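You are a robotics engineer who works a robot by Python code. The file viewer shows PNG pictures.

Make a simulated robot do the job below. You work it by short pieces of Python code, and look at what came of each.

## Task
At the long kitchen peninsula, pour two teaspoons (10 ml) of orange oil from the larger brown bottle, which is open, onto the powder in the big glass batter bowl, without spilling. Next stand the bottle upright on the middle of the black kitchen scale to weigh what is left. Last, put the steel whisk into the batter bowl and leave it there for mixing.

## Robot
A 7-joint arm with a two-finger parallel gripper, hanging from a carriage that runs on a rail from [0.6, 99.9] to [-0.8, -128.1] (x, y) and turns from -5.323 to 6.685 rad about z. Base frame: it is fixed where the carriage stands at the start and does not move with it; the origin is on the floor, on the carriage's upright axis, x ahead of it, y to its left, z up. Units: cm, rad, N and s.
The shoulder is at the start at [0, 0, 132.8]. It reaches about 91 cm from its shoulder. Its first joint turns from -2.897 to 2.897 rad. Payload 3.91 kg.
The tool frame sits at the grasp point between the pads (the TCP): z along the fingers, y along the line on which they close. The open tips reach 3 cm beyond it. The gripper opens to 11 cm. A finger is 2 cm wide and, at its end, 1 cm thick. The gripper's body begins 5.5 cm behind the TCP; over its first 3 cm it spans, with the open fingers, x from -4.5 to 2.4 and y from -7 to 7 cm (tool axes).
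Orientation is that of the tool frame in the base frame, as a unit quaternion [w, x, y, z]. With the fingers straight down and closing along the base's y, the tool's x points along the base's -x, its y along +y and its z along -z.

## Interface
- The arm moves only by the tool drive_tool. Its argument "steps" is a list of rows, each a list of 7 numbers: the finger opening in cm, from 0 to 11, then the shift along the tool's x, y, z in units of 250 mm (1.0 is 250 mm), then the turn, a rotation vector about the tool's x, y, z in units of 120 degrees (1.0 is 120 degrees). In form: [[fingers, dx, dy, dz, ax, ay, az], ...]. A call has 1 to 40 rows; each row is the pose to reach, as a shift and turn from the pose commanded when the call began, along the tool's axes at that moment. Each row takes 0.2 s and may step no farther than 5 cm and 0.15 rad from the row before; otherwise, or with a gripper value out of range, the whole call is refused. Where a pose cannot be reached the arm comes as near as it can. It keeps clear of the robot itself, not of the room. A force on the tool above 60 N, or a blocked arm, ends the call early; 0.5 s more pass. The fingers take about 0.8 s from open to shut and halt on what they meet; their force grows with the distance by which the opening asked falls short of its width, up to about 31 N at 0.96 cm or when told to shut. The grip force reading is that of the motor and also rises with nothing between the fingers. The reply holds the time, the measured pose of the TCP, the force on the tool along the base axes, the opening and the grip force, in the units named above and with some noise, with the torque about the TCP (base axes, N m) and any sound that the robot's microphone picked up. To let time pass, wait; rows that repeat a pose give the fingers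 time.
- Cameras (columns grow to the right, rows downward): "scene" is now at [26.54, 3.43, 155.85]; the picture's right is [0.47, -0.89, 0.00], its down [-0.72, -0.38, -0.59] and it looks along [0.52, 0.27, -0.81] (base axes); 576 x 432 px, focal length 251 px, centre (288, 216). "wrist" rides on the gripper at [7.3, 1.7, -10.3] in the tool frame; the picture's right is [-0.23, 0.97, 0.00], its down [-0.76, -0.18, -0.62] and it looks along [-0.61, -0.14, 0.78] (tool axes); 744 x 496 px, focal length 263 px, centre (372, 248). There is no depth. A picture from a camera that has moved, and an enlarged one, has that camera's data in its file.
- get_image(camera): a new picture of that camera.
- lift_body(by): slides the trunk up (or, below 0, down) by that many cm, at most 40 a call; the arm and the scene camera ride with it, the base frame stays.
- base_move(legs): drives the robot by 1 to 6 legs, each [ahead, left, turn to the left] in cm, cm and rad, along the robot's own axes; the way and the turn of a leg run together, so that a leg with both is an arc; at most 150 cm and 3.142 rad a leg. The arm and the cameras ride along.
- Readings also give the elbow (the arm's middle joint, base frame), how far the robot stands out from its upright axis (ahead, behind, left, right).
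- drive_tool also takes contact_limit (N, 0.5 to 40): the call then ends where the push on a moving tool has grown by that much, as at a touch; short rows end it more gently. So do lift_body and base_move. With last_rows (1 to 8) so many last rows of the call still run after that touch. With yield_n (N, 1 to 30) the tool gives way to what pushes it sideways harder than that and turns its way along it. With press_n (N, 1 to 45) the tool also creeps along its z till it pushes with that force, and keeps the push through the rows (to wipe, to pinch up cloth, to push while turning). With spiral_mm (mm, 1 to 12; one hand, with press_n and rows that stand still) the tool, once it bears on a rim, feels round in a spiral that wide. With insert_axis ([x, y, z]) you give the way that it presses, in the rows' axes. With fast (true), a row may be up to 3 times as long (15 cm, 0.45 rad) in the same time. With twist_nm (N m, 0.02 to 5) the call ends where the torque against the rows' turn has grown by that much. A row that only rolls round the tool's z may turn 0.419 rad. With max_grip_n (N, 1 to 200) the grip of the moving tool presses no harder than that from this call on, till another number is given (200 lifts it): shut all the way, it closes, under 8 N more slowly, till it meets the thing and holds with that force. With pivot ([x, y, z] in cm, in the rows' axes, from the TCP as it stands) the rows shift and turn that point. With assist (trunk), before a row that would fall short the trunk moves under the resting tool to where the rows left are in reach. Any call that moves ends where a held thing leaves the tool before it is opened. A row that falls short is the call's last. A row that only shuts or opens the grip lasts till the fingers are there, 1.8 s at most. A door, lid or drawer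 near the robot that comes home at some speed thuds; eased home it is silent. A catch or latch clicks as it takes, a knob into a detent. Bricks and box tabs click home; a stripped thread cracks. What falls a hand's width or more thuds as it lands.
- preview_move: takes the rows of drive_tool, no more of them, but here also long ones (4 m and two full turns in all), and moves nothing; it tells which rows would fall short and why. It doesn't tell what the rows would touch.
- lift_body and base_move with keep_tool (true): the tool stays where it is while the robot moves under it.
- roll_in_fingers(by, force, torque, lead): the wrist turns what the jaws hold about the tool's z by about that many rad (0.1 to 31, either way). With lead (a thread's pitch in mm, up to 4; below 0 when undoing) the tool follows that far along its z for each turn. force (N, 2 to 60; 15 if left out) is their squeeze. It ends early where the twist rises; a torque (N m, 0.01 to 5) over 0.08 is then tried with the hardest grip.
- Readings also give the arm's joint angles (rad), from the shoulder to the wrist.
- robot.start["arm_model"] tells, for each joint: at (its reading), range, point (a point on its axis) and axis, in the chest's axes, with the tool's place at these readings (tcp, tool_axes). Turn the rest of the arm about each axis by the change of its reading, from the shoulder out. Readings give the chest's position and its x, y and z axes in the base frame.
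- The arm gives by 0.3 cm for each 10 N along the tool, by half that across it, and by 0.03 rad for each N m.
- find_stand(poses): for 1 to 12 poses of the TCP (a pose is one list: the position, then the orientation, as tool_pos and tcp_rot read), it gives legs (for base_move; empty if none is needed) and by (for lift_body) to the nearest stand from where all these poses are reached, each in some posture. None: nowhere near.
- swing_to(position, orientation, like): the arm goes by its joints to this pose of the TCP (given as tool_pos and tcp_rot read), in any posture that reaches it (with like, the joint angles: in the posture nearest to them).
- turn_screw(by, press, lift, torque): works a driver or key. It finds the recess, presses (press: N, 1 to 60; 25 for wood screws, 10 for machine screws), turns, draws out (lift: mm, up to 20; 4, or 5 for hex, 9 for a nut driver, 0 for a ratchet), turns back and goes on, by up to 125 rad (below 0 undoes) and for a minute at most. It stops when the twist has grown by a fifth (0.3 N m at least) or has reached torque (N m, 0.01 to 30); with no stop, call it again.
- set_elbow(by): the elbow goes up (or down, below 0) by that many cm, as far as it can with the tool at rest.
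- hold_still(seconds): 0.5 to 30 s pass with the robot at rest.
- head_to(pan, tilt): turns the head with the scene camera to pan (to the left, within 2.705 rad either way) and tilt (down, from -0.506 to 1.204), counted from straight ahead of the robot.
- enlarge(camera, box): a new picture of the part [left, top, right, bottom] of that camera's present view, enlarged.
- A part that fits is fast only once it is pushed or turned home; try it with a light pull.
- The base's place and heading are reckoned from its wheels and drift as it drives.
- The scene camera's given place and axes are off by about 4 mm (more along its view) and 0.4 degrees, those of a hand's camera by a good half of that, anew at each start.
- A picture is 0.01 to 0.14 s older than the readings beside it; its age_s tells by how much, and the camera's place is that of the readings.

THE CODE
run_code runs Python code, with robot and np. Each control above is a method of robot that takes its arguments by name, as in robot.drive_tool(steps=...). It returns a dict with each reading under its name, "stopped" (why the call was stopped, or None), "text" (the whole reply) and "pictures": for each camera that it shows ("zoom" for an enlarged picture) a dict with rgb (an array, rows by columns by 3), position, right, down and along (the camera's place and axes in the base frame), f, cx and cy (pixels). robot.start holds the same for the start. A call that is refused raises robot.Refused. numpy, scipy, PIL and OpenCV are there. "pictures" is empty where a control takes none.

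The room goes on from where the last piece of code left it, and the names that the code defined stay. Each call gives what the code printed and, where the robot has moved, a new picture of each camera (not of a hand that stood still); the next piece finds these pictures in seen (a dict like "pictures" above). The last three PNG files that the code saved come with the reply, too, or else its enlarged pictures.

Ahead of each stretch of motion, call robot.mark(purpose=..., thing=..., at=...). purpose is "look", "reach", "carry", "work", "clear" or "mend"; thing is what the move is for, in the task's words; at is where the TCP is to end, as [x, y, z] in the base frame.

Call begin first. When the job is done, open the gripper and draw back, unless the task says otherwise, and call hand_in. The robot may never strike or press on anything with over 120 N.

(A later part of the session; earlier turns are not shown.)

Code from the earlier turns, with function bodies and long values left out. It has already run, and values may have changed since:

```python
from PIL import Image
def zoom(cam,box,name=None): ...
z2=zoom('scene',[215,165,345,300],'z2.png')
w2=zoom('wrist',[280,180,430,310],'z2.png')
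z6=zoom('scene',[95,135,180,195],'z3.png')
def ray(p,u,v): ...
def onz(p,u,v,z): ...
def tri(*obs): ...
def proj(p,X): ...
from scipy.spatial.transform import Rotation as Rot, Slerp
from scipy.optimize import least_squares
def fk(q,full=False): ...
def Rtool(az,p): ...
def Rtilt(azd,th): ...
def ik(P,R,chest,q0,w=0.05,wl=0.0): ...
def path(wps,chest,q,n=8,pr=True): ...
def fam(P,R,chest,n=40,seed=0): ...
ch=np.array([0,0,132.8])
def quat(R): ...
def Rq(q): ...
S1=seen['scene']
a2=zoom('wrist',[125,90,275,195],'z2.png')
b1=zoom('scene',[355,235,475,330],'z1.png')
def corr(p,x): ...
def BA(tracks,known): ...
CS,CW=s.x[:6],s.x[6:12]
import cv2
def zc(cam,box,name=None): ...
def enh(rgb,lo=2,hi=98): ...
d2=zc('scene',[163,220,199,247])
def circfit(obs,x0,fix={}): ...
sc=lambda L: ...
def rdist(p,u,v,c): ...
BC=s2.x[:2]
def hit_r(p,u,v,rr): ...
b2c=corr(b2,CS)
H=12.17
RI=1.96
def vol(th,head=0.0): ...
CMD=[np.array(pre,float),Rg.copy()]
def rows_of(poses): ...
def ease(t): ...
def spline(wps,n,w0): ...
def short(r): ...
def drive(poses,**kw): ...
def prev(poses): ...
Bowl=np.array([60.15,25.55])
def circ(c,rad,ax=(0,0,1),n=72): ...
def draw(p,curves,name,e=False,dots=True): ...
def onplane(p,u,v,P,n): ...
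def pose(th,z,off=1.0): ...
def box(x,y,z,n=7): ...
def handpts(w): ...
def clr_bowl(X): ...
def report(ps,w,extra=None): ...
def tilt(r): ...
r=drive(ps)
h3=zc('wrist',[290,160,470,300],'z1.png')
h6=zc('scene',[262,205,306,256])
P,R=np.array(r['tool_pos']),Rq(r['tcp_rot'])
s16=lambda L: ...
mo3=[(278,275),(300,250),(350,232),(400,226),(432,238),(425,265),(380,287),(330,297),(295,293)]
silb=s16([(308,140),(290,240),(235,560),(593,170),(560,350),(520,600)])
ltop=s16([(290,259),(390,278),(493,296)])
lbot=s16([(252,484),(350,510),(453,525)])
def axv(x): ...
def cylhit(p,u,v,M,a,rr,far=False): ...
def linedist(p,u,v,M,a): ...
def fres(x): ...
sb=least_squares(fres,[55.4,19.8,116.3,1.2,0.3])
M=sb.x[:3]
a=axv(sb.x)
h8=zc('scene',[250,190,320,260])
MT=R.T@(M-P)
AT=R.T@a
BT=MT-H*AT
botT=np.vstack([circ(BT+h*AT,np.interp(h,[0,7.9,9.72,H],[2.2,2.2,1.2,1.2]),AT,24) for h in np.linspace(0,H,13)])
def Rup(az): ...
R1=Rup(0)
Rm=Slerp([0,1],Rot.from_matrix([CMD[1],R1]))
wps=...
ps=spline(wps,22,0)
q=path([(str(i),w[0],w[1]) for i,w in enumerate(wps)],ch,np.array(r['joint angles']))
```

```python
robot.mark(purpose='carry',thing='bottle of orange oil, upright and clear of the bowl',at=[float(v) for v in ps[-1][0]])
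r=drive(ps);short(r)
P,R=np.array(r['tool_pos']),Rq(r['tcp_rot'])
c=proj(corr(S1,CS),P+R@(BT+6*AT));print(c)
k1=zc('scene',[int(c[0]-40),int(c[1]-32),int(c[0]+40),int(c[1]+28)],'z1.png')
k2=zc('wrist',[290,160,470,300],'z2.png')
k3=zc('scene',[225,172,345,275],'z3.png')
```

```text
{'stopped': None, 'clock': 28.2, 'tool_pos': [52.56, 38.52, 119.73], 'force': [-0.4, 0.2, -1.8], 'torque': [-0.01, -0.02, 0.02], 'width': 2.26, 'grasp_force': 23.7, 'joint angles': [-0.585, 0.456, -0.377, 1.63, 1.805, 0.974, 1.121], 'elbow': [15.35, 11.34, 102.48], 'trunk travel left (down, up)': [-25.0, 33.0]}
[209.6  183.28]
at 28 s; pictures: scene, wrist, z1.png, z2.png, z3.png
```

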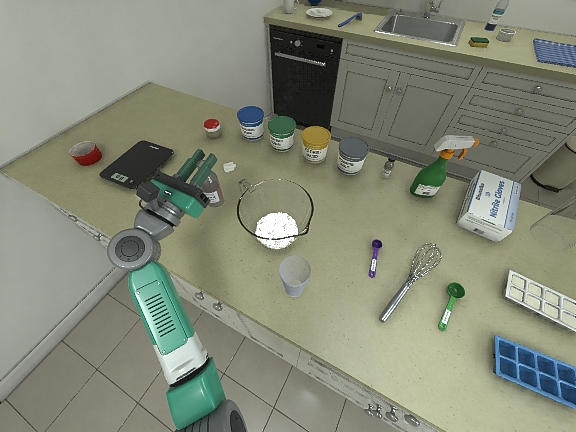

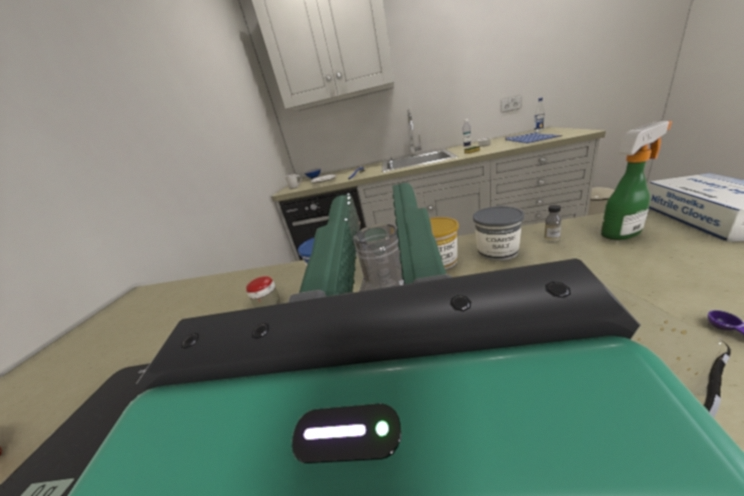

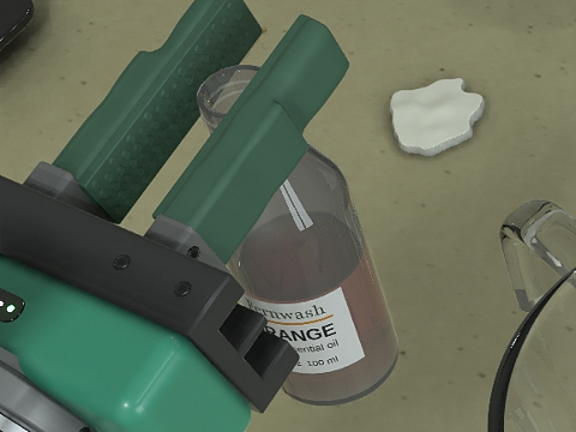

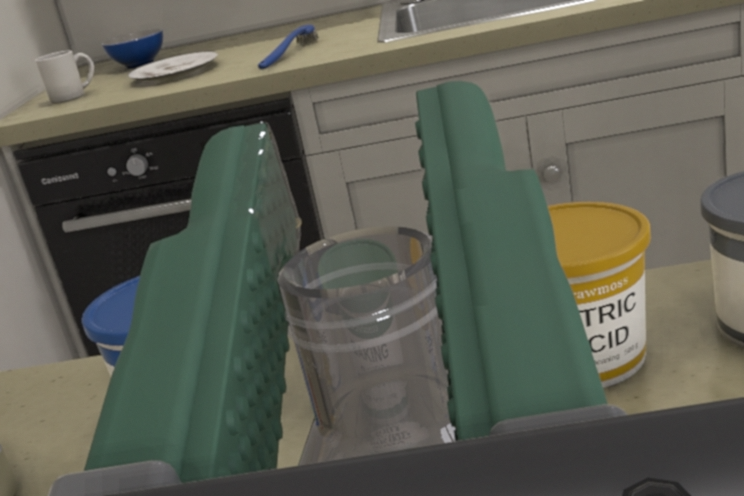

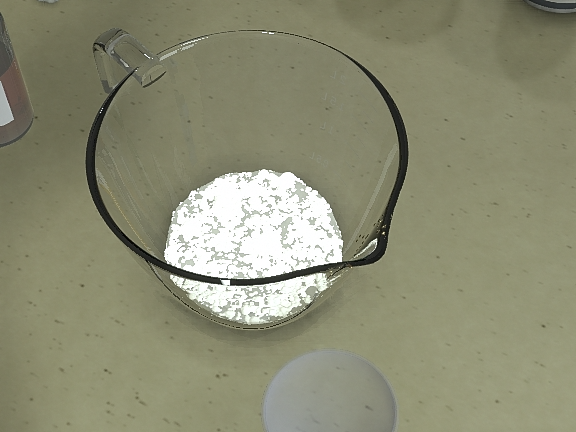

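```python
k4=zc('scene',[194,174,230,210]);Image.fromarray(cv2.resize(enh(k4['rgb']),None,fx=1.5,fy=1.5,interpolation=cv2.INTER_CUBIC)).save('z1.png')
k5=zc('scene',[280,205,325,250]);Image.fromarray(cv2.resize(k5['rgb'],None,fx=1.5,fy=1.5,interpolation=cv2.INTER_CUBIC)).save('z2.png')
k6=zc('wrist',[640,300,744,420],'z3.png')
```

```text
at 28 s; pictures: z1.png, z2.png, z3.png
```

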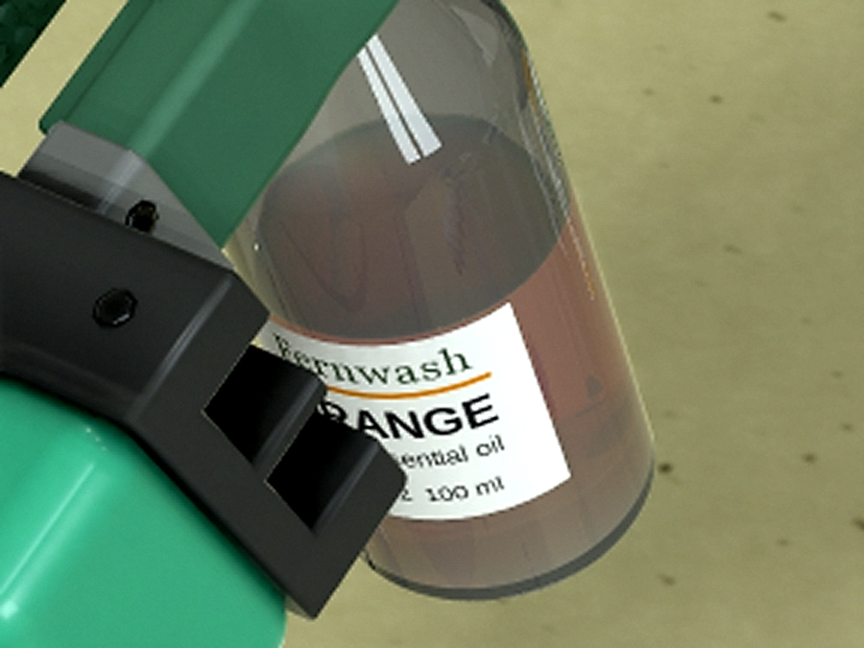

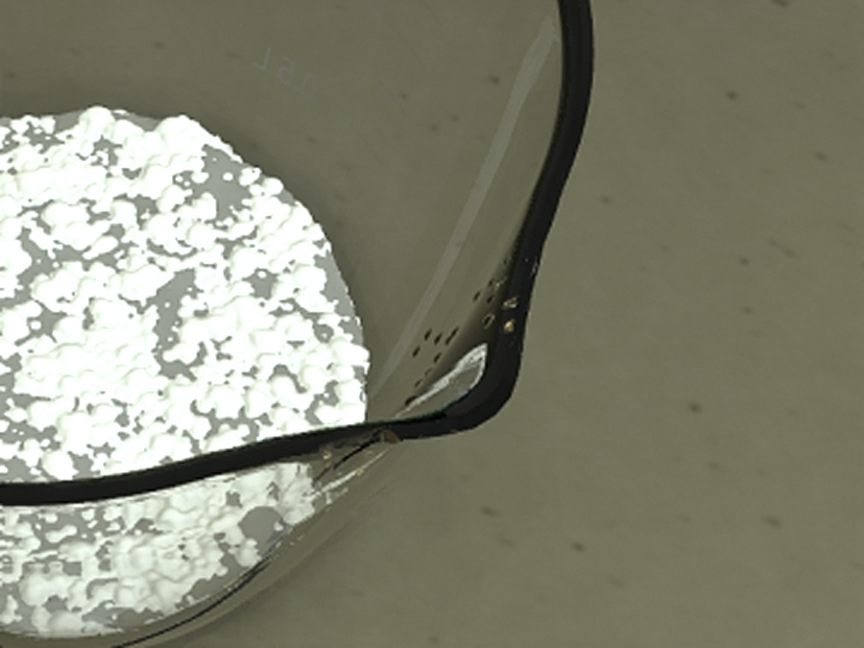

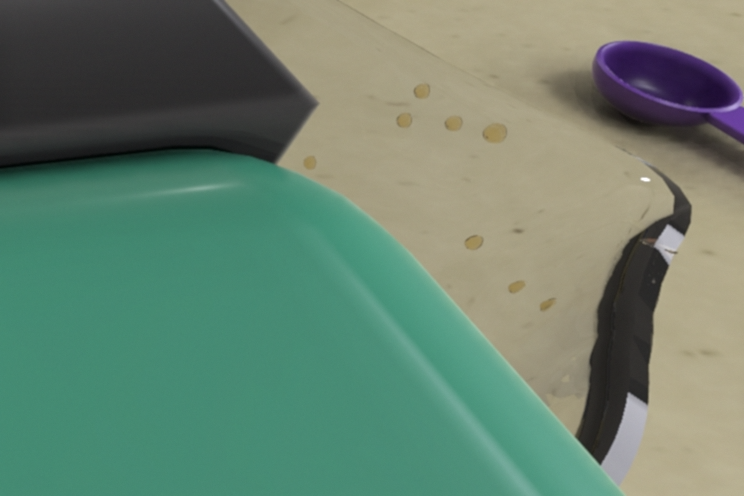

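```python
from scipy.ndimage import map_coordinates, gaussian_filter1d
s15=lambda L:[(u/1.5,v/1.5) for u,v in L]
silk=s15([(545,120),(590,245),(635,380),(650,430),(228,243),(262,325)])
ltk=s15([(275,323),(340,341),(400,343),(460,329),(510,302)]);lbk=s15([(400,517),(450,521),(510,510),(570,477)])
mo4=[(278,275),(300,250),(350,232),(400,226),(432,238),(425,265),(380,287),(330,297),(295,293)]
bsk=s15([(375,570),(420,594),(480,600),(560,580),(620,540),(652,480)])
def fres(x):
    M=x[:3];a=axv(x);res=[]
    for uv in mo4: res.append((np.linalg.norm(onplane(k2,*uv,M,a)-M)-1.17)*0.3)
    for uv in silk: res.append(linedist(k4,*uv,M,a)-2.19)
    for L,h in((ltk,5.41),(lbk,2.05)):
        for uv in L: res.append((cylhit(k4,*uv,M,a,2.22)-M)@a+H-h)
    for uv in bsk: res.append(np.linalg.norm(onplane(k4,*uv,M-(H-0.16)*a,a)-(M-(H-0.16)*a))-2.18)
    return res
M0=P+R@MT;sb=least_squares(fres,[*M0,0,0]);M=sb.x[:3];a=axv(sb.x);print(M0,M,a,sb.fun)
def levels(p,B,a,name):
    v=np.array(p['position'])-B;v-=a*(v@a);v/=np.linalg.norm(v);u=np.cross(a,v)
    ph=np.radians(np.arange(-40,61,0.5));hh=np.arange(7.2,1.2,-0.01)
    X=B+hh[:,None,None]*a+2.2*(np.cos(ph)[None,:,None]*v+np.sin(ph)[None,:,None]*u)
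    uv=proj(p,X);im=np.stack([map_coordinates(p['rgb'][...,c].astype(float),[uv[...,1]-.5,uv[...,0]-.5],order=1) for c in range(3)],-1)
    out=[]
    for deg in range(-20,50,8):
        j=int((deg+40)*2);col=im[:,j-4:j+5].mean(1);red=gaussian_filter1d(col[:,0]-col[:,1],2,order=1);g=gaussian_filter1d(col[:,1],2,order=1)
        m=(hh>5.2)&(hh<6.8);m2=(hh>5)&(hh<5.8);m3=(hh<2.5)&(hh>1.6)
        out.append((deg,hh[m][np.argmax(red[m])],hh[m2][np.argmax(g[m2])],hh[m3][np.argmin(g[m3])]))
    print(name,'elev',np.degrees(np.arcsin(((np.array(p['position'])-B-5.8*a)/np.linalg.norm(np.array(p['position'])-B-5.8*a))@a)));print(np.array(out))
    return cv2.resize(enh(im),None,fx=2,fy=1)
u1=levels(d2,np.r_[BC,91.],np.array([0,0,1.]),'before');u2=levels(k4,M-H*a,a,'after')
Image.fromarray(np.hstack([u1,u2])).save('z1.png')
```

```text
[ 53.18  38.59 119.54] [ 53.07  38.54 119.35] [0.01 0.01 1.  ] [ 0.02  0.04  0.02  0.01 -0.03 -0.02 -0.01  0.01  0.01 -0.09 -0.03 -0.01
 -0.02 -0.07 -0.07 -0.    0.06  0.02 -0.01  0.   -0.07 -0.1  -0.11 -0.06
 -0.06 -0.05 -0.06 -0.07 -0.04 -0.05]
before elev 50.20810055470153
[[-20.     6.28   5.34   1.92]
 [-12.     6.28   5.34   1.93]
 [ -4.     6.28   5.34   1.93]
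 [  4.     6.28   5.35   1.93]
 [ 12.     6.28   5.35   1.93]
 [ 20.     6.28   5.06   1.79]
 [ 28.     6.3    5.3    2.4 ]
 [ 36.     6.3    5.42   2.46]
 [ 44.     6.31   5.45   2.3 ]]
after elev 43.40900553167699
[[-20.     5.51   5.39   1.97]
 [-12.     5.5    5.39   1.97]
 [ -4.     5.5    5.39   1.97]
 [  4.     5.5    5.39   1.97]
 [ 12.     5.51   5.39   1.97]
 [ 20.     5.51   5.39   1.97]
 [ 28.     5.51   5.52   2.44]
 [ 36.     5.51   5.52   2.47]
 [ 44.     5.52   5.53   2.46]]
at 28 s; pictures: z1.png
```

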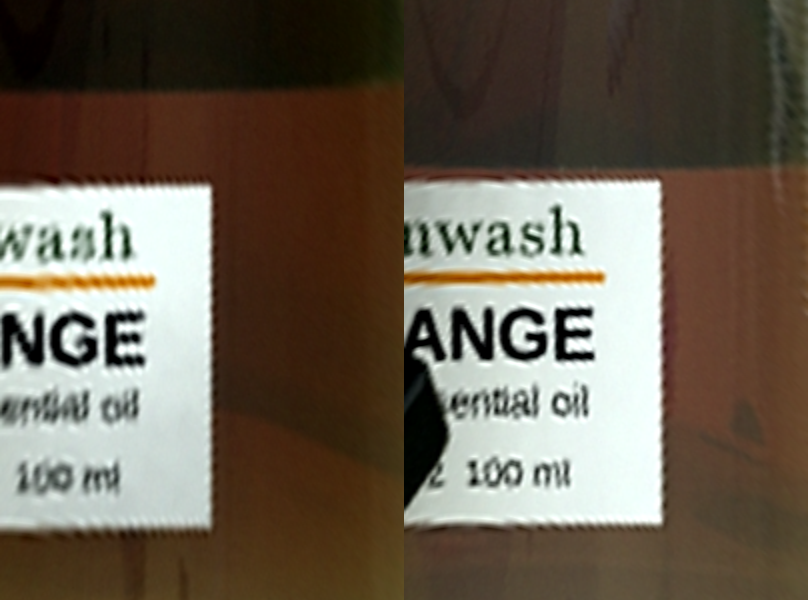

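```python
n2=robot.enlarge(camera='scene',box=[215,165,345,300])['pictures']['zoom']
A=z2['rgb'].astype(float);B=n2['rgb'].astype(float)
A=cv2.GaussianBlur(A,(0,0),1);B=cv2.GaussianBlur(B,(0,0),1)
rat=(B+5)/(A+5);rat/=np.median(rat,axis=(0,1))
Image.fromarray(np.clip(128+400*np.log(rat),0,255).astype(np.uint8)).save('z1.png')
Image.fromarray(n2['rgb']).save('z2.png')
n3=zc('scene',[265,232,335,290]);Image.fromarray(enh(n3['rgb'],1,92)).save('z3.png')
```

```text
at 28 s; pictures: z1.png, z2.png, z3.png
```

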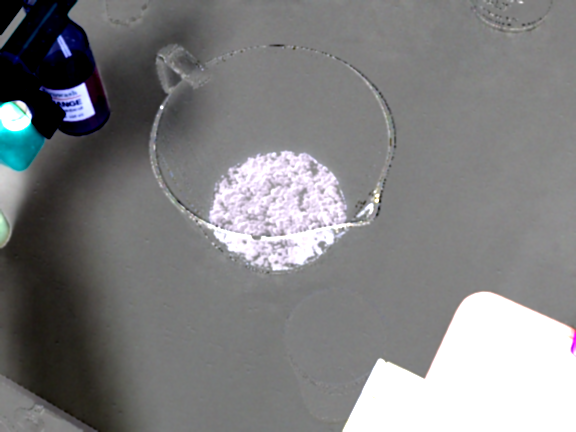

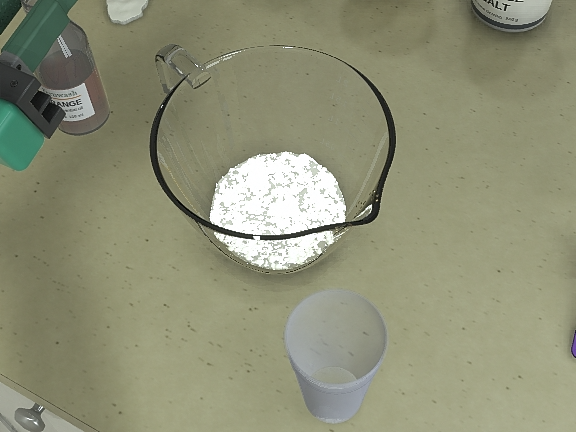

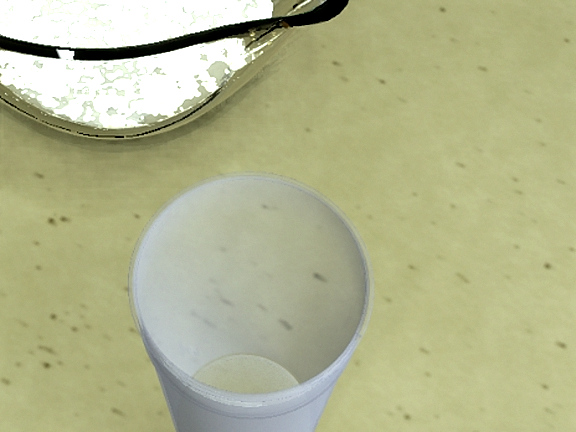

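```python
z6c=corr(z6,CS);a2c=corr(a2,CW)
def line(p,A,B,z=93.1): a=onz(p,*A,z)[:2];b=onz(p,*B,z)[:2];return a,b-a
def isect(l,m): t=np.linalg.solve(np.c_[l[1],-m[1]],m[0]-l[0]);return l[0]+t[0]*l[1]
L=[line(z6c,(45,263),(295,60)),line(z6c,(345,52),(515,110)),line(z6c,(520,147),(285,360)),line(z6c,(235,369),(45,297))]
cs=np.array([isect(L[i],L[(i+1)%4]) for i in range(4)]);SC=cs.mean(0);print(cs,SC)
robot.mark(purpose='carry',thing='bottle of orange oil to the kitchen scale',at=[52.8,83.5,119.6])
rb=robot.base_move(legs=[[0,45,0]]);print(rb['text'])
```

```text
[[72.5  93.75]
 [73.44 76.88]
 [52.13 75.85]
 [50.84 92.18]] [62.23 84.67]
clock: 31.0
tool_pos: [52.81, 82.96, 119.57]
tcp_rot: [0.007, 0.623, 0.007, 0.782]
force: [0.6, 0.4, -0.4]
torque: [0.0, 0.02, -0.02]
width: 2.26
grasp_force: 23.6
joint angles: [-0.585, 0.456, -0.377, 1.632, 1.805, 0.972, 1.121]
elbow: [14.99, 56.34, 102.34]
trunk travel left (down, up): [-25.0, 33.0]
robot x, y, heading: [0.25, 44.5, -0.002]
stands out: [55.7, 9.8, 44.1, 9.8]
chest position: [0.28, 44.48, 132.66]
chest axes: [[1.0, 0.0, -0.0001], [0.0, 1.0, -0.0003], [0.0001, 0.0003, 1.0]]
head pan, tilt: [0.483, 0.944]
at 31 s; pictures: scene, wrist
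```

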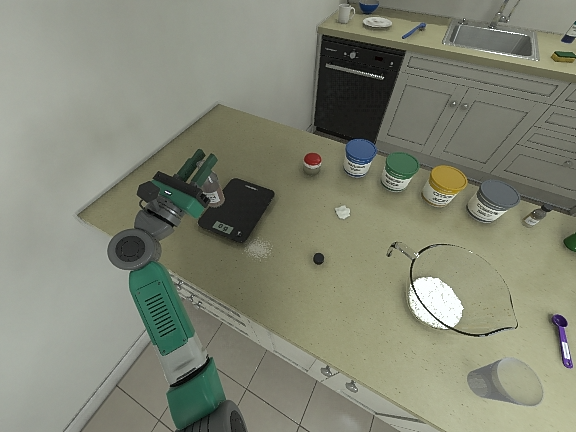

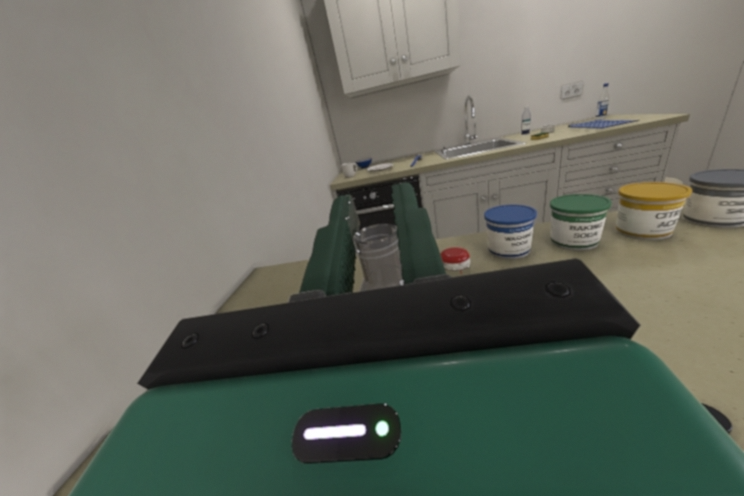

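```python
m1=zc('scene',[185,170,285,250])
cs3=np.c_[cs,np.full(4,93.1)]
edge=np.vstack([np.linspace(cs3[i],cs3[(i+1)%4],30) for i in range(4)])
draw(m1,[(edge,(255,0,0)),(circ([*SC,93.1],2.2),(0,255,0)),(np.array([[54.2,79.12,93.24],[54.65,87.49,93.16],[55.17,81.56,93.08],[52.75,81.28,93.05],[52.35,87.29,93.12]]),(255,0,255))],'z1.png')
Image.fromarray(cv2.resize(np.array(Image.open('z1.png')),None,fx=1.5,fy=1.5,interpolation=cv2.INTER_CUBIC)).save('z1.png')
m2=zc('scene',[380,230,530,345],'z2.png')
```

```text
at 31 s; pictures: z1.png, z2.png
```

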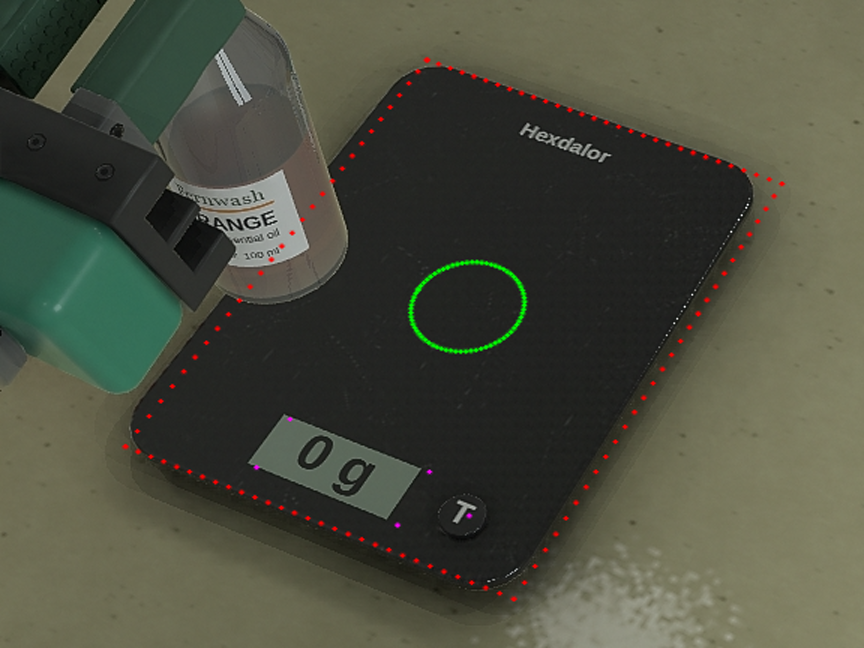

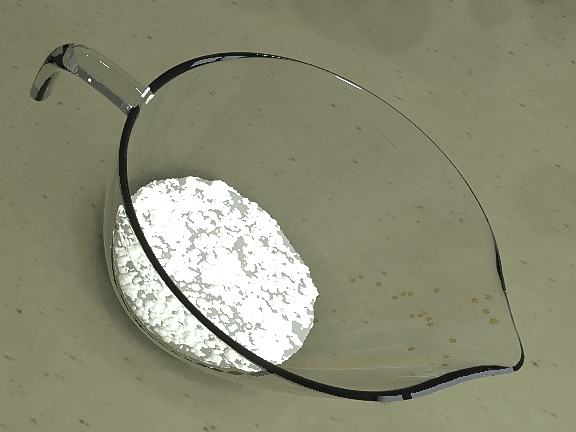

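```python
L=[line(m1,*s15([(140,400),(395,82)])),line(m1,*s15([(440,67),(735,163)])),line(m1,*s15([(750,203),(520,572)])),line(m1,*s15([(150,458),(470,585)]))]
cs=np.array([isect(L[i],L[(i+1)%4]) for i in range(4)]);SC=cs.mean(0);print(cs,SC)
MT=R.T@(M-P);AT=R.T@(a*0.6+np.array([0,0,0.4]));AT/=np.linalg.norm(AT);BT=MT-H*AT
CMD[0],CMD[1]=np.array(rb['tool_pos']),Rq(rb['tcp_rot'])
R2=Rup(3);PS=np.r_[SC,93.1]-R2@BT;print(PS)
ps=spline([(np.array([58.5,84.2,112.5]),R2,0),(PS+[0,0,1.3],R2,0)],14,0);prev(ps+[(PS-[0,0,0.8],R2,0)])
robot.mark(purpose='carry',thing='bottle of orange oil onto the middle of the kitchen scale',at=[float(v) for v in PS])
r=drive(ps);short(r)
P,R=np.array(r['tool_pos']),Rq(r['tcp_rot']);print(P+R@BT,R@AT)
m3=zc('scene',[185,170,285,250]);draw(m3,[(circ([*SC,93.1],2.2),(0,255,0)),(circ(P+R@BT,2.2,R@AT),(255,0,0))],'z1.png')
```

```text
[[72.3  94.26]
 [73.63 77.61]
 [51.97 76.15]
 [50.71 92.91]] [62.15 85.23]
[ 61.64  85.17 105.64]
every row is in reach
{'stopped': None, 'clock': 34.1, 'tool_pos': [61.7, 85.37, 106.99], 'force': [-0.6, 0.2, -1.6], 'torque': [-0.02, 0.0, 0.01], 'width': 2.26, 'grasp_force': 23.2, 'joint angles': [-0.543, 0.613, -0.417, 1.005, 1.503, 0.86, 1.752], 'elbow': [19.42, 57.87, 105.63], 'trunk travel left (down, up)': [-25.0, 33.0]}
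[62.24 85.39 94.45] [-0.  0.  1.]
at 34 s; pictures: scene, wrist, z1.png
```

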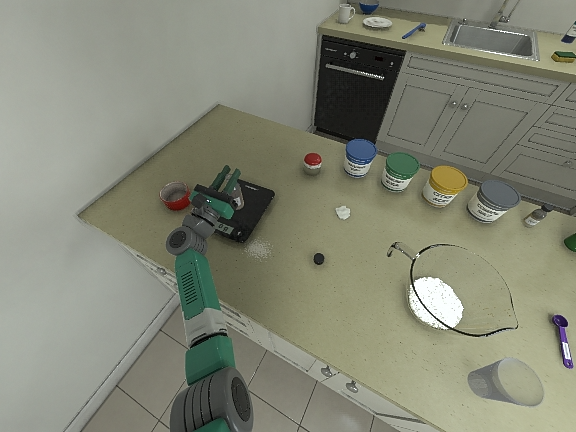

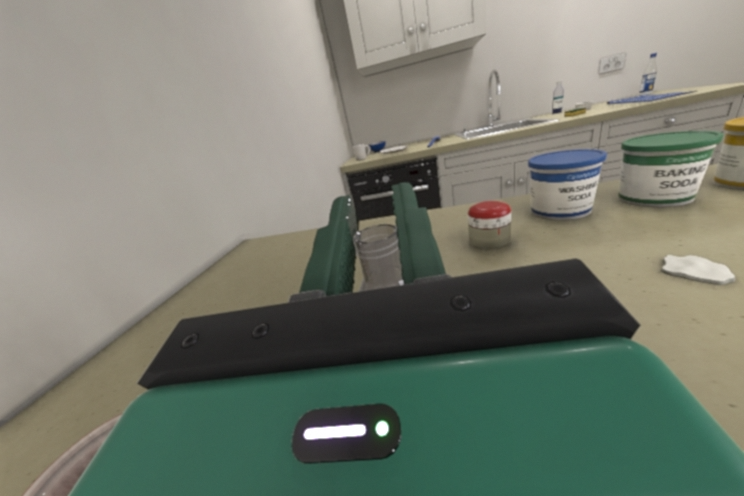

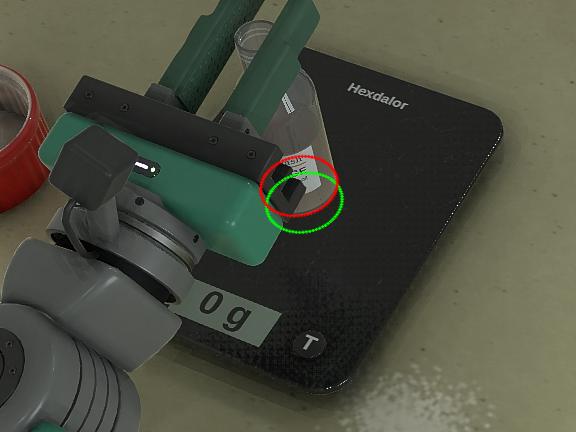

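```python
P0=CMD[0].copy()
ps=[(P0-[0,0,dz],R2,0) for dz in (0.3,0.6,0.85,1.0,1.12,1.24,1.36,1.48,1.6,1.72,1.84)]
r=drive(ps,contact_limit=2.0);short(r)
m3=zc('scene',[185,170,285,250],'z1.png')
```

```text
{'stopped': None, 'clock': 36.7, 'tool_pos': [61.52, 85.39, 105.22], 'force': [0.2, -0.3, -2.3], 'torque': [0.02, 0.03, 0.01], 'width': 2.26, 'grasp_force': 23.7, 'joint angles': [-0.548, 0.625, -0.429, 0.937, 1.466, 0.878, 1.826], 'elbow': [19.71, 58.35, 105.56], 'trunk travel left (down, up)': [-25.0, 33.0]}
at 37 s; pictures: scene, wrist, z1.png
```

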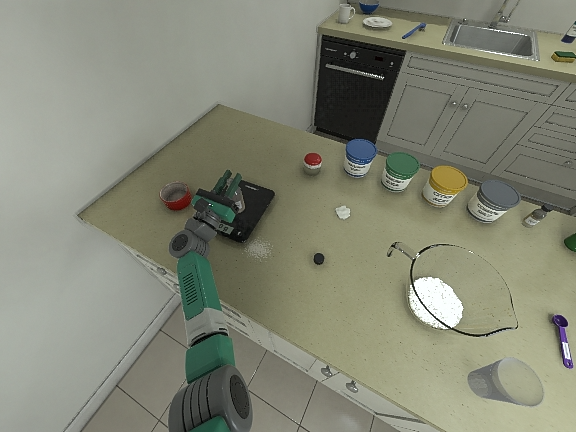

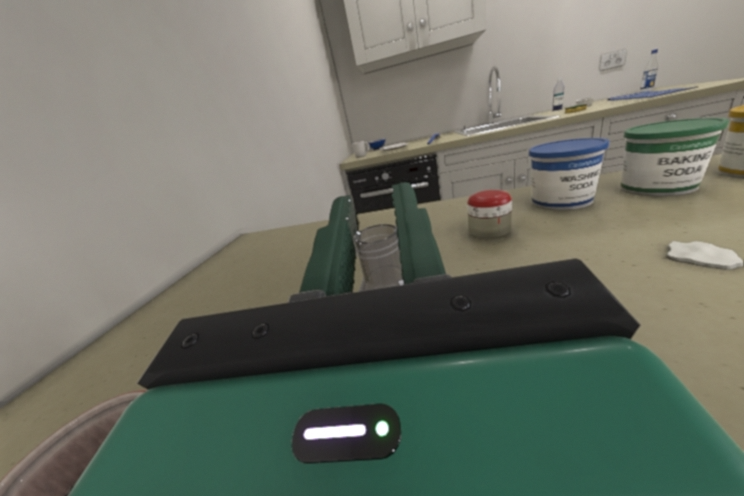

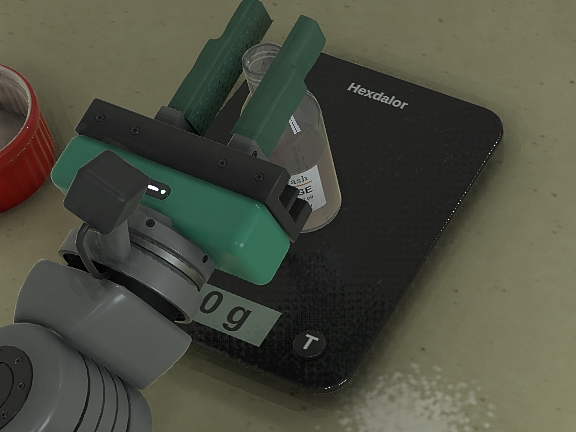

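```python
P0=CMD[0].copy()
ps=[(P0-[0,0,dz],R2,0) for dz in np.arange(0.1,1.01,0.1)]
r=drive(ps,contact_limit=2.0);short(r)
m3=zc('scene',[185,170,285,250],'z1.png')
```

```text
clock: 37.6
tool_pos: [61.52, 85.38, 105.17]
tcp_rot: [-0.015, 0.62, 0.021, 0.784]
force: [0.0, -0.8, -0.3]
torque: [0.05, -0.01, -0.01]
width: 2.26
grasp_force: 23.3
joint angles: [-0.548, 0.623, -0.429, 0.937, 1.464, 0.878, 1.829]
elbow: [19.71, 58.35, 105.56]
joints allow a turn about the tool's z of: [1.047, -4.887]
trunk travel left (down, up): [-25.0, 33.0]
robot x, y, heading: [0.24, 44.55, -0.002]
stands out: [64.6, 9.9, 46.0, 9.7]
chest position: [0.21, 44.66, 132.79]
chest axes: [[1.0, 0.0, 0.0], [0.0, 1.0, 0.0], [0.0, 0.0, 1.0]]
head pan, tilt: [0.483, 0.944]
stopped in row 2: the force on the tool changed by as much as was asked; the commanded pose now lies on the row's line, as far along as the tool got
{'stopped': "stopped in row 2: the force on the tool changed by as much as was asked; the commanded pose now lies on the row's line, as far along as the tool got", 'clock': 37.6, 'tool_pos': [61.52, 85.38, 105.17], 'force': [0.0, -0.8, -0.3], 'torque': [0.05, -0.01, -0.01], 'width': 2.26, 'grasp_force': 23.3, 'joint angles': [-0.548, 0.623, -0.429, 0.937, 1.464, 0.878, 1.829], 'elbow': [19.71, 58.35, 105.56], 'trunk travel left (down, up)': [-25.0, 33.0]}
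at 38 s; pictures: scene, wrist, z1.png
```

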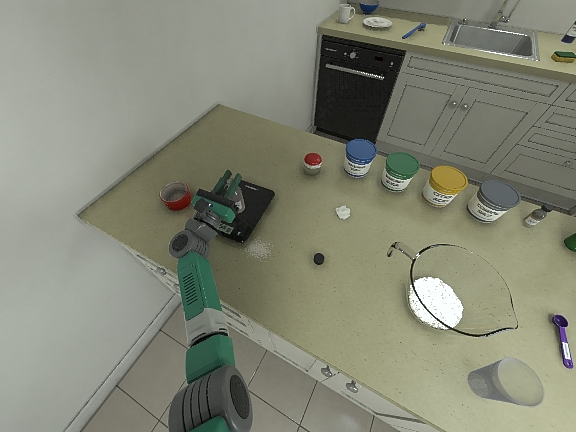

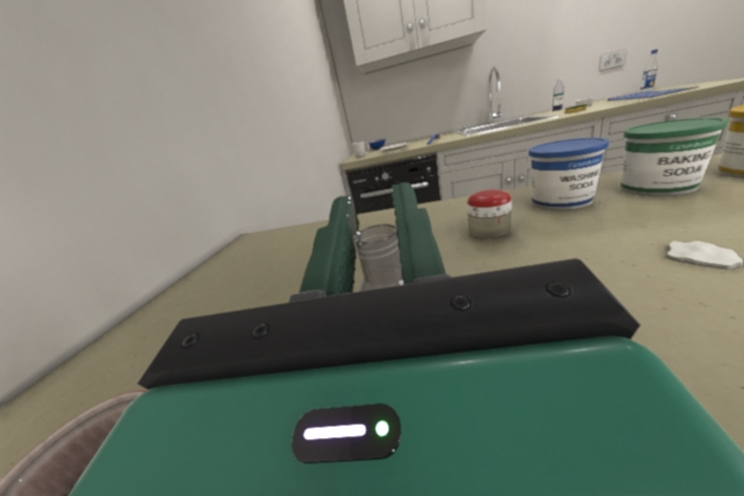

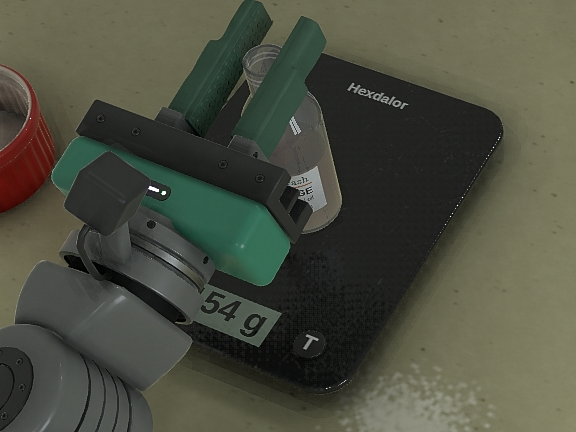

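```python
b1c=corr(b1,CS);w2c=corr(w2,CW)
print('end',tri((b1c,138,390),(w2c,374,68)),onz(b1c,138,390,92.1),onz(w2c,374,68,92.1))
print('neck',tri((b1c,250,230),(w2c,369,254)),onz(b1c,250,230,93),onz(w2c,369,254,93))
print('ring',tri((b1c,282,186),(w2c,368,300)),onz(b1c,282,186,93.5))
print('tip',onz(b1c,380,45,94.5),onz(w2c,365,425,94.5))
print('handle w',np.linalg.norm(onz(b1c,178,297,92.5)-onz(b1c,211,320,92.5)),np.linalg.norm(onz(w2c,356,160,92.5)-onz(w2c,389,160,92.5)))
print('head w',np.linalg.norm(onz(b1c,303,63,94.2)-onz(b1c,404,118,94.2)),np.linalg.norm(onz(w2c,321,385,94.2)-onz(w2c,412,385,94.2)))
print('spout',onz(b2c,457,320,104.2),onz(m2,522,366,104.2),tri((b2c,457,320),(m2,522,366)))
print('rim now',circfit([(m2,[(120,170),(135,105),(190,62),(250,52),(340,78),(430,150),(485,230),(150,270),(230,350),(330,395)])],[60,25,104.3,9.9],{'z':104.3}))
sp=onz(b2c,457,320,104.2)[:2]-Bowl;print(np.linalg.norm(sp),np.degrees(np.arctan2(sp[1],sp[0])))
print('cup',circfit([(corr(n2,CS),[(285,340),(300,302),(335,289),(375,305),(387,340),(370,375),(335,387),(298,372)])],[48,12,101,4],{'z':101}))
```

```text
end (array([50.71, -9.41, 89.89]), [0.13, 0.13]) [49.91 -9.09 92.1 ] [49.58 -8.85 92.1 ]
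neck (array([ 60.44, -11.98,  93.99]), [0.05, 0.05]) [ 60.99 -12.18  93.  ] [ 61.2 -12.3  93. ]
ring (array([ 63.84, -12.99,  94.11]), [0.04, 0.04]) [ 64.21 -13.11  93.5 ]
tip [ 75.66 -16.27  94.5 ] [ 74.36 -16.15  94.5 ]
handle w 1.9467462249373015 1.8864178237850606
head w 6.0682924545245145 6.0245224918545155
spout [ 56.76  14.75 104.2 ] [ 56.52  14.57 104.2 ] (array([ 56.5 ,  14.69, 104.44]), [0.1, 0.1])
rim now (array([ 60.01,  25.62, 104.3 ,   9.88]), np.float64(0.21273225688391761))
11.321301309486717 -107.41390261985163
cup (array([ 48.21,  13.72, 101.  ,   3.79]), np.float64(0.0770347239170035))
at 38 s; pictures: none, as the robot has not moved
```

```python
qn=np.array(r['joint angles'])
FL=np.diag([-1,-1,1.])
ds=np.array([np.cos(np.radians(-107.4)),np.sin(np.radians(-107.4)),0])
for yb in (5,15):
  chh=np.array([0,yb,132.8])
  for nm,F in (('far',np.eye(3)),('near',FL)):
    for gam in (15,):
        Pw=np.array([52.7,-9.8,94.3]);Rw=Rtool(-16,90-gam)@F
        Pf=np.r_[Bowl,109.5]+12*ds;Rf=Rtool(72.6,90-gam+42)@F
        print('yb',yb,nm,gam)
        for m,q in fam(Pw,Rw,chh,24)[:4]:
            print(' grasp %.2f'%m,q,'elbow',fk(q,True)[2][3]+chh,'dq',np.abs(q-qn).max())
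            path([('   up',Pw+[0,0,18],Rw),('   mid',[56,0,116],Rtool(30,90-gam+20)@F),('   fin',Pf,Rf)],chh,q,n=5)
```

```text
yb 5 far 15
 grasp 0.76 [ 1.13  1.29 -1.81  1.66  1.05 -1.21 -2.21] elbow [ 17.79 -24.1  122.06] dq 4.038676606170396
   up [ 1.15  1.54 -1.56  1.8   1.33 -1.43 -2.21] err 0.00 elbow [ 17.79 -25.99 131.67] wrist [ 47.59  -8.33 132.1 ]
   mid [ 0.77  1.57 -1.48  1.43  1.57 -1.75 -3.  ] err 0.08 elbow [ 28.09 -17.12 133.24] wrist [ 57.48   0.93 136.42]
   fin [ 0.35  1.73 -1.89  1.58  1.57 -1.7  -3.  ] err 10.56 elbow [ 34.36  -3.9  137.12] wrist [ 50.56  24.99 127.  ]
 grasp 0.76 [-0.58  1.29  1.81  1.66 -1.05 -1.2   2.22] elbow [ 30.35  20.62 122.15] dq 2.5177156343299796
   up [-0.61  1.54  1.56  1.8  -1.33 -1.42  2.22] err 0.00 elbow [ 31.31  22.24 131.73] wrist [ 47.59  -8.33 132.1 ]
   mid [-0.63  1.6   1.5   1.43 -1.67 -1.66  1.81] err 0.00 elbow [ 30.92  22.93 133.98] wrist [ 57.54   0.89 136.42]
   fin [-0.88  1.42  1.49  1.19 -1.87 -1.59  1.56] err 0.00 elbow [ 25.35  29.7  127.72] wrist [ 59.34  22.97 127.77]
 grasp 0.74 [-0.58  1.31  1.83  1.66  2.07  1.18 -0.93] elbow [ 30.6   20.57 122.8 ] dq 2.7620060229578267
   up [-0.61  1.56  1.58  1.8   1.79  1.4  -0.93] err 0.00 elbow [ 31.32  22.25 132.46] wrist [ 47.59  -8.33 132.1 ]
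   mid [-0.63  1.62  1.54  1.43  1.44  1.63 -1.33] err 0.00 elbow [ 30.87  22.94 134.78] wrist [ 57.54   0.89 136.42]
   fin [-0.88  1.46  1.54  1.19  1.22  1.55 -1.57] err 0.00 elbow [ 25.4   29.85 128.81] wrist [ 59.34  22.97 127.77]
 grasp 0.73 [ 1.12  1.32 -1.83  1.66 -2.07  1.18  0.95] elbow [ 18.1  -24.21 122.92] dq 3.5353440308917268
   up [ 1.15  1.57 -1.58  1.8  -1.79  1.4   0.94] err 0.00 elbow [ 17.81 -26.01 132.57] wrist [ 47.59  -8.33 132.1 ]
   mid [ 0.77  1.66 -1.58  1.43 -1.47  1.66  0.13] err 0.00 elbow [ 27.94 -17.1  135.85] wrist [ 57.54   0.89 136.42]
   fin [ 0.27  1.65 -1.85  1.19 -1.56  1.79 -0.38] err 0.00 elbow [ 35.22  -0.9  134.7 ] wrist [ 59.34  22.98 127.77]
yb 5 near 15
 grasp 0.70 [-0.61  1.17  1.7   1.66 -0.96 -1.31 -0.85] elbow [ 28.88  20.47 118.47] dq 2.678065388270264
   up [-0.6   1.43  1.47  1.8  -1.25 -1.53 -0.89] err 0.00 elbow [ 31.17  21.9  128.2 ] wrist [ 47.61  -8.34 132.1 ]
   mid [-0.62  1.54  1.43  1.43 -1.6  -1.72 -1.33] err 0.00 elbow [ 31.03  22.75 132.09] wrist [ 57.56   0.9  136.42]
   fin [-0.87  1.38  1.43  1.19 -1.82 -1.62 -1.59] err 0.00 elbow [ 25.34  29.48 126.7 ] wrist [ 59.35  22.99 127.76]
 grasp 0.69 [ 1.15  1.17 -1.7   1.66  0.96 -1.31  0.86] elbow [ 16.62 -23.22 118.45] dq 2.191747139285435
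   up [ 1.15  1.43 -1.47  1.8   1.25 -1.54  0.9 ] err 0.00 elbow [ 17.85 -25.64 128.2 ] wrist [ 47.6   -8.34 132.1 ]
   mid [ 0.77  1.59 -1.5   1.43  1.6  -1.73  0.14] err 0.00 elbow [ 28.07 -17.12 133.9 ] wrist [ 57.55   0.89 136.42]
   fin [ 0.28  1.62 -1.79  1.19  1.53 -1.82 -0.38] err 0.00 elbow [ 35.21  -1.14 133.71] wrist [ 59.35  22.98 127.76]
 grasp 0.67 [-0.55  1.38  1.89  1.66  2.02  1.11  2.17] elbow [ 31.39  20.25 125.02] dq 2.3219783098712874
   up [-0.61  1.63  1.63  1.8   1.74  1.34  2.2 ] err 0.00 elbow [ 31.33  22.14 134.5 ] wrist [ 47.61  -8.35 132.1 ]
   mid [-0.63  1.66  1.57  1.43  1.4   1.6   1.82] err 0.00 elbow [ 30.81  22.9  135.79] wrist [ 57.56   0.89 136.42]
   fin [-0.88  1.47  1.57  1.19  1.19  1.54  1.58] err 0.00 elbow [ 25.44  29.89 129.33] wrist [ 59.35  22.99 127.76]
 grasp 0.67 [ 1.1   1.38 -1.89  1.66 -2.02  1.12 -2.16] elbow [ 18.9  -24.35 125.05] dq 3.9872713494748755
   up [ 1.15  1.63 -1.63  1.8  -1.74  1.34 -2.19] err 0.00 elbow [ 17.86 -25.93 134.54] wrist [ 47.61  -8.34 132.1 ]
   mid [ 0.77  1.57 -1.48  1.43 -1.57  1.75 -3.  ] err 0.09 elbow [ 28.1  -17.11 133.26] wrist [ 57.49   0.94 136.42]
   fin [ 0.35  1.73 -1.89  1.58 -1.57  1.7  -3.  ] err 10.58 elbow [ 34.36  -3.89 137.13] wrist [ 50.56  25.   126.99]
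yb 15 far 15
 grasp 0.79 [ 1.23  1.29 -1.77  1.51 -2.    1.15  0.66] elbow [ 14.81 -15.84 122.39] dq 3.4669113371861284
   up [ 1.27  1.54 -1.56  1.65 -1.76  1.38  0.68] err 0.00 elbow [ 14.27 -17.77 131.85] wrist [ 47.59  -8.33 132.1 ]
   mid [ 0.9   1.66 -1.58  1.35 -1.49  1.67 -0.08] err 0.00 elbow [ 24.85 -10.54 135.78] wrist [ 57.54   0.89 136.42]
   fin [ 0.48  1.67 -1.85  1.31 -1.61  1.75 -0.47] err 0.00 elbow [ 33.09   1.67 135.31] wrist [ 59.34  22.98 127.77]
 grasp 0.77 [-0.32  1.27  1.74  1.51 -1.05 -1.24  2.13] elbow [ 33.14  22.27 121.52] dq 2.511327781884206
   up [-0.35  1.52  1.54  1.65 -1.3  -1.47  2.12] err 0.00 elbow [ 34.62  23.77 131.05] wrist [ 47.59  -8.33 132.1 ]
   mid [-0.42  1.57  1.47  1.35 -1.63 -1.68  1.68] err 0.00 elbow [ 33.99  26.09 133.08] wrist [ 57.54   0.89 136.42]
   fin [-0.77  1.37  1.45  1.31 -1.81 -1.54  1.35] err 0.00 elbow [ 27.6   36.77 126.26] wrist [ 59.34  22.98 127.77]
 grasp 0.76 [-0.31  1.32  1.81  1.51  2.04  1.19 -1.05] elbow [ 33.72  22.07 123.24] dq 2.874177234278684
   up [-0.35  1.57  1.59  1.65  1.8   1.41 -1.04] err 0.00 elbow [ 34.66  23.8  132.81] wrist [ 47.59  -8.33 132.1 ]
   mid [-0.42  1.61  1.53  1.35  1.45  1.63 -1.46] err 0.00 elbow [ 33.93  26.17 134.49] wrist [ 57.54   0.89 136.42]
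   fin [-0.78  1.43  1.52  1.31  1.26  1.48 -1.78] err 0.00 elbow [ 27.7   37.08 127.95] wrist [ 59.34  22.97 127.77]
 grasp 0.53 [ 1.23  1.31 -1.79  1.51  1.15 -1.13 -2.47] elbow [ 14.93 -15.92 122.81] dq 4.299768493576374
   up [ 1.27  1.55 -1.57  1.65  1.39 -1.37 -2.46] err 0.00 elbow [ 14.26 -17.78 132.12] wrist [ 47.59  -8.33 132.1 ]
   mid [ 0.94  1.62 -1.53  1.51  1.57 -1.69 -3.  ] err 4.45 elbow [ 23.84 -11.58 134.7 ] wrist [ 54.89   3.7  136.27]
   fin [ 0.49  1.88 -2.08  1.73  1.57 -1.49 -3.  ] err 12.49 elbow [ 31.91   1.76 142.03] wrist [ 49.15  26.83 125.47]
yb 15 near 15
 grasp 0.72 [ 1.25  1.14 -1.61  1.51  1.   -1.29  0.58] elbow [ 13.72 -14.46 117.87] dq 2.1636379389008935
   up [ 1.25  1.4  -1.42  1.65  1.25 -1.52  0.64] err 0.00 elbow [ 14.47 -17.23 127.29] wrist [ 47.6   -8.34 132.1 ]
   mid [ 0.9   1.58 -1.49  1.35  1.56 -1.74 -0.08] err 0.00 elbow [ 24.99 -10.57 133.6 ] wrist [ 57.55   0.89 136.42]
   fin [ 0.49  1.63 -1.79  1.31  1.47 -1.8  -0.47] err 0.00 elbow [ 33.03   1.36 134.04] wrist [ 59.35  22.98 127.76]
 grasp 0.71 [-0.3   1.37  1.86  1.51  2.    1.14  2.07] elbow [ 34.17  21.77 124.71] dq 2.285449907006788
   up [-0.35  1.62  1.63  1.65  1.76  1.37  2.1 ] err 0.00 elbow [ 34.65  23.71 134.19] wrist [ 47.61  -8.35 132.1 ]
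   mid [-0.42  1.64  1.56  1.35  1.42  1.61  1.69] err 0.00 elbow [ 33.89  26.16 135.24] wrist [ 57.56   0.89 136.42]
   fin [-0.78  1.44  1.54  1.31  1.24  1.46  1.37] err 0.00 elbow [ 27.74  37.14 128.43] wrist [ 59.35  22.99 127.76]
 grasp 0.69 [-0.34  1.18  1.65  1.51 -0.96 -1.32 -0.96] elbow [ 32.1   22.27 118.83] dq 2.7903735997954944
   up [-0.35  1.43  1.46  1.65 -1.22 -1.55 -1.  ] err 0.00 elbow [ 34.45  23.49 128.38] wrist [ 47.61  -8.34 132.1 ]
   mid [-0.41  1.52  1.4   1.35 -1.57 -1.73 -1.46] err 0.00 elbow [ 34.05  25.86 131.51] wrist [ 57.56   0.9  136.42]
   fin [-0.77  1.34  1.39  1.31 -1.76 -1.57 -1.8 ] err 0.00 elbow [ 27.55  36.48 125.17] wrist [ 59.35  22.99 127.76]
 grasp 0.57 [ 1.21  1.39 -1.87  1.51 -1.92  1.06 -2.44] elbow [ 15.75 -16.19 125.22] dq 4.265483905245964
   up [ 1.26  1.63 -1.64  1.65 -1.69  1.29 -2.45] err 0.00 elbow [ 14.34 -17.71 134.5 ] wrist [ 47.61  -8.34 132.1 ]
   mid [ 0.94  1.62 -1.53  1.51 -1.57  1.69 -3.  ] err 4.47 elbow [ 23.86 -11.57 134.71] wrist [ 54.9    3.71 136.27]
   fin [ 0.49  1.88 -2.08  1.73 -1.57  1.49 -3.  ] err 12.50 elbow [ 31.91   1.78 142.03] wrist [ 49.15  26.84 125.46]
at 38 s; pictures: none, as the robot has not moved
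```

```python
P0,R0=CMD[0].copy(),CMD[1].copy()
Pe=np.array([53,80,119.5])
ps=[(P0,R0,3.5),(P0,R0,6.0),(P0,R0,6.0)]+spline([(P0+[-1.2,0,3.5],R0,6.0),(Pe,Rtool(3,0),6.0)],10,6.0)
robot.mark(purpose='clear',thing='bottle of orange oil on the kitchen scale',at=[float(v) for v in Pe])
r=drive(ps);short(r)
m4=zc('scene',[185,165,285,250]);draw(m4,[(circ([*SC,93.1],2.2),(0,255,0))],'z1.png')
```

```text
{'stopped': None, 'clock': 41.0, 'tool_pos': [53.09, 79.92, 119.37], 'force': [0.0, -0.4, -0.4], 'torque': [0.0, 0.0, 0.02], 'width': 5.96, 'grasp_force': 0.0, 'joint angles': [-0.616, 0.412, -0.243, 1.822, 2.178, 1.019, 0.782], 'elbow': [14.21, 55.69, 101.55], 'trunk travel left (down, up)': [-25.0, 33.0]}
at 41 s; pictures: scene, wrist, z1.png
```

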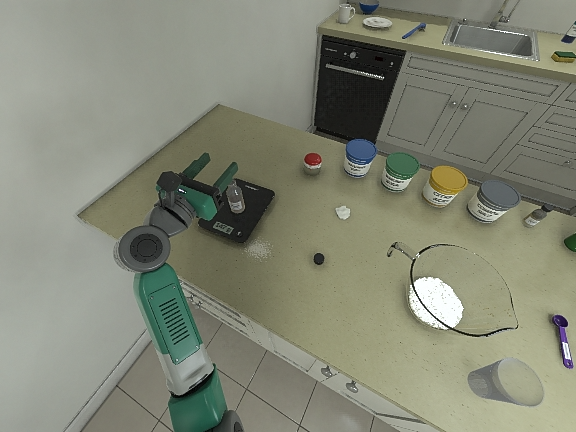

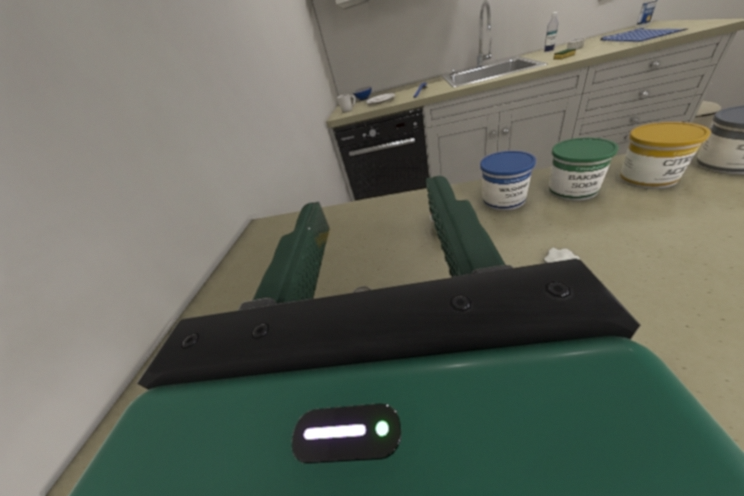

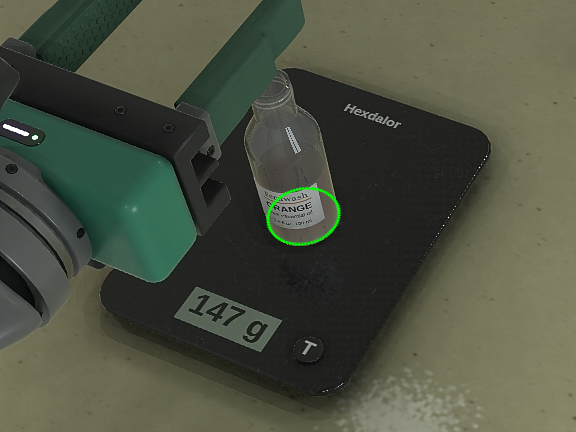

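```python
m5=zc('scene',[218,176,258,222]);Image.fromarray(cv2.resize(enh(m5['rgb'],0.5,99.9),None,fx=1.5,fy=1.5,interpolation=cv2.INTER_CUBIC)).save('z1.png')
m6=zc('wrist',[270,190,370,270],'z2.png')
chh=np.array([0,5,132.8]);qn=np.array(r['joint angles'])
Rw=Rtool(-16,78)@FL;Ppre=np.array([50.5,-9.2,105])
qw,e=ik(Ppre,Rw,chh,[1.15,1.3,-1.6,1.75,1.1,-1.45,0.88],0.05,0.02);print(qw,e)
hp=handpts(6)
for t in np.linspace(0,1,11):
    q=qn+(qw-qn)*t;P_,R_,pts=fk(q,True);X=P_+chh+hp@R_.T
    print(round(t,1),'tcp',P_+chh,'z',R_[:,2],'bowl %.1f minz %.1f'%(clr_bowl(X),X[:,2].min()),'wrist',pts[5]+chh,'elb',pts[3]+chh)
```

```text
[ 1.18  1.33 -1.58  1.82  1.17 -1.5   0.92] 1.5432831818032176e-05
0.0 tcp [ 52.81  40.34 119.51] z [ 1.    0.06 -0.  ] bowl 11.7 minz 114.5 wrist [ 32.34  39.11 119.51] elb [ 13.83  15.89 101.67]
0.1 tcp [ 54.75  39.66 129.78] z [0.94 0.13 0.33] bowl 18.4 minz 116.1 wrist [ 35.57  37.01 123.03] elb [ 17.74  14.78 103.33]
0.2 tcp [ 54.38  39.28 137.98] z [0.78 0.24 0.58] bowl 20.1 minz 117.7 wrist [ 38.49  34.29 126.02] elb [ 21.44  12.5  105.18]
0.3 tcp [ 52.8   39.61 142.84] z [0.57 0.42 0.71] bowl 18.0 minz 119.5 wrist [ 41.08  31.04 128.37] elb [ 24.61   9.13 107.19]
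0.4 tcp [ 51.41  40.3  143.65] z [0.39 0.63 0.67] bowl 17.8 minz 121.6 wrist [ 43.35  27.32 129.98] elb [ 26.98   4.84 109.33]
0.5 tcp [ 51.31  40.21 140.4 ] z [0.29 0.83 0.47] bowl 19.9 minz 123.7 wrist [ 45.31  23.11 130.82] elb [ 28.32  -0.17 111.6 ]
0.6 tcp [ 52.81  37.74 133.85] z [0.29 0.95 0.14] bowl 19.6 minz 123.8 wrist [ 46.94  18.32 130.89] elb [ 28.48  -5.61 113.96]
0.7 tcp [ 55.14  31.48 125.36] z [ 0.34  0.91 -0.24] bowl 14.9 minz 119.2 wrist [ 48.13  12.85 130.23] elb [ 27.35 -11.18 116.4 ]
0.8 tcp [ 56.71  20.9  116.66] z [ 0.39  0.7  -0.6 ] bowl 7.5 minz 110.9 wrist [ 48.65   6.61 128.95] elb [ 24.93 -16.56 118.92]
0.9 tcp [ 55.62   6.7  109.43] z [ 0.36  0.35 -0.87] bowl 5.6 minz 104.6 wrist [ 48.2   -0.39 127.17] elb [ 21.27 -21.43 121.5 ]
1.0 tcp [ 50.5  -9.2 105. ] z [ 0.2  -0.06 -0.98] bowl 20.1 minz 101.9 wrist [ 46.41  -8.03 125.05] elb [ 16.51 -25.51 124.14]
at 41 s; pictures: z1.png, z2.png
```

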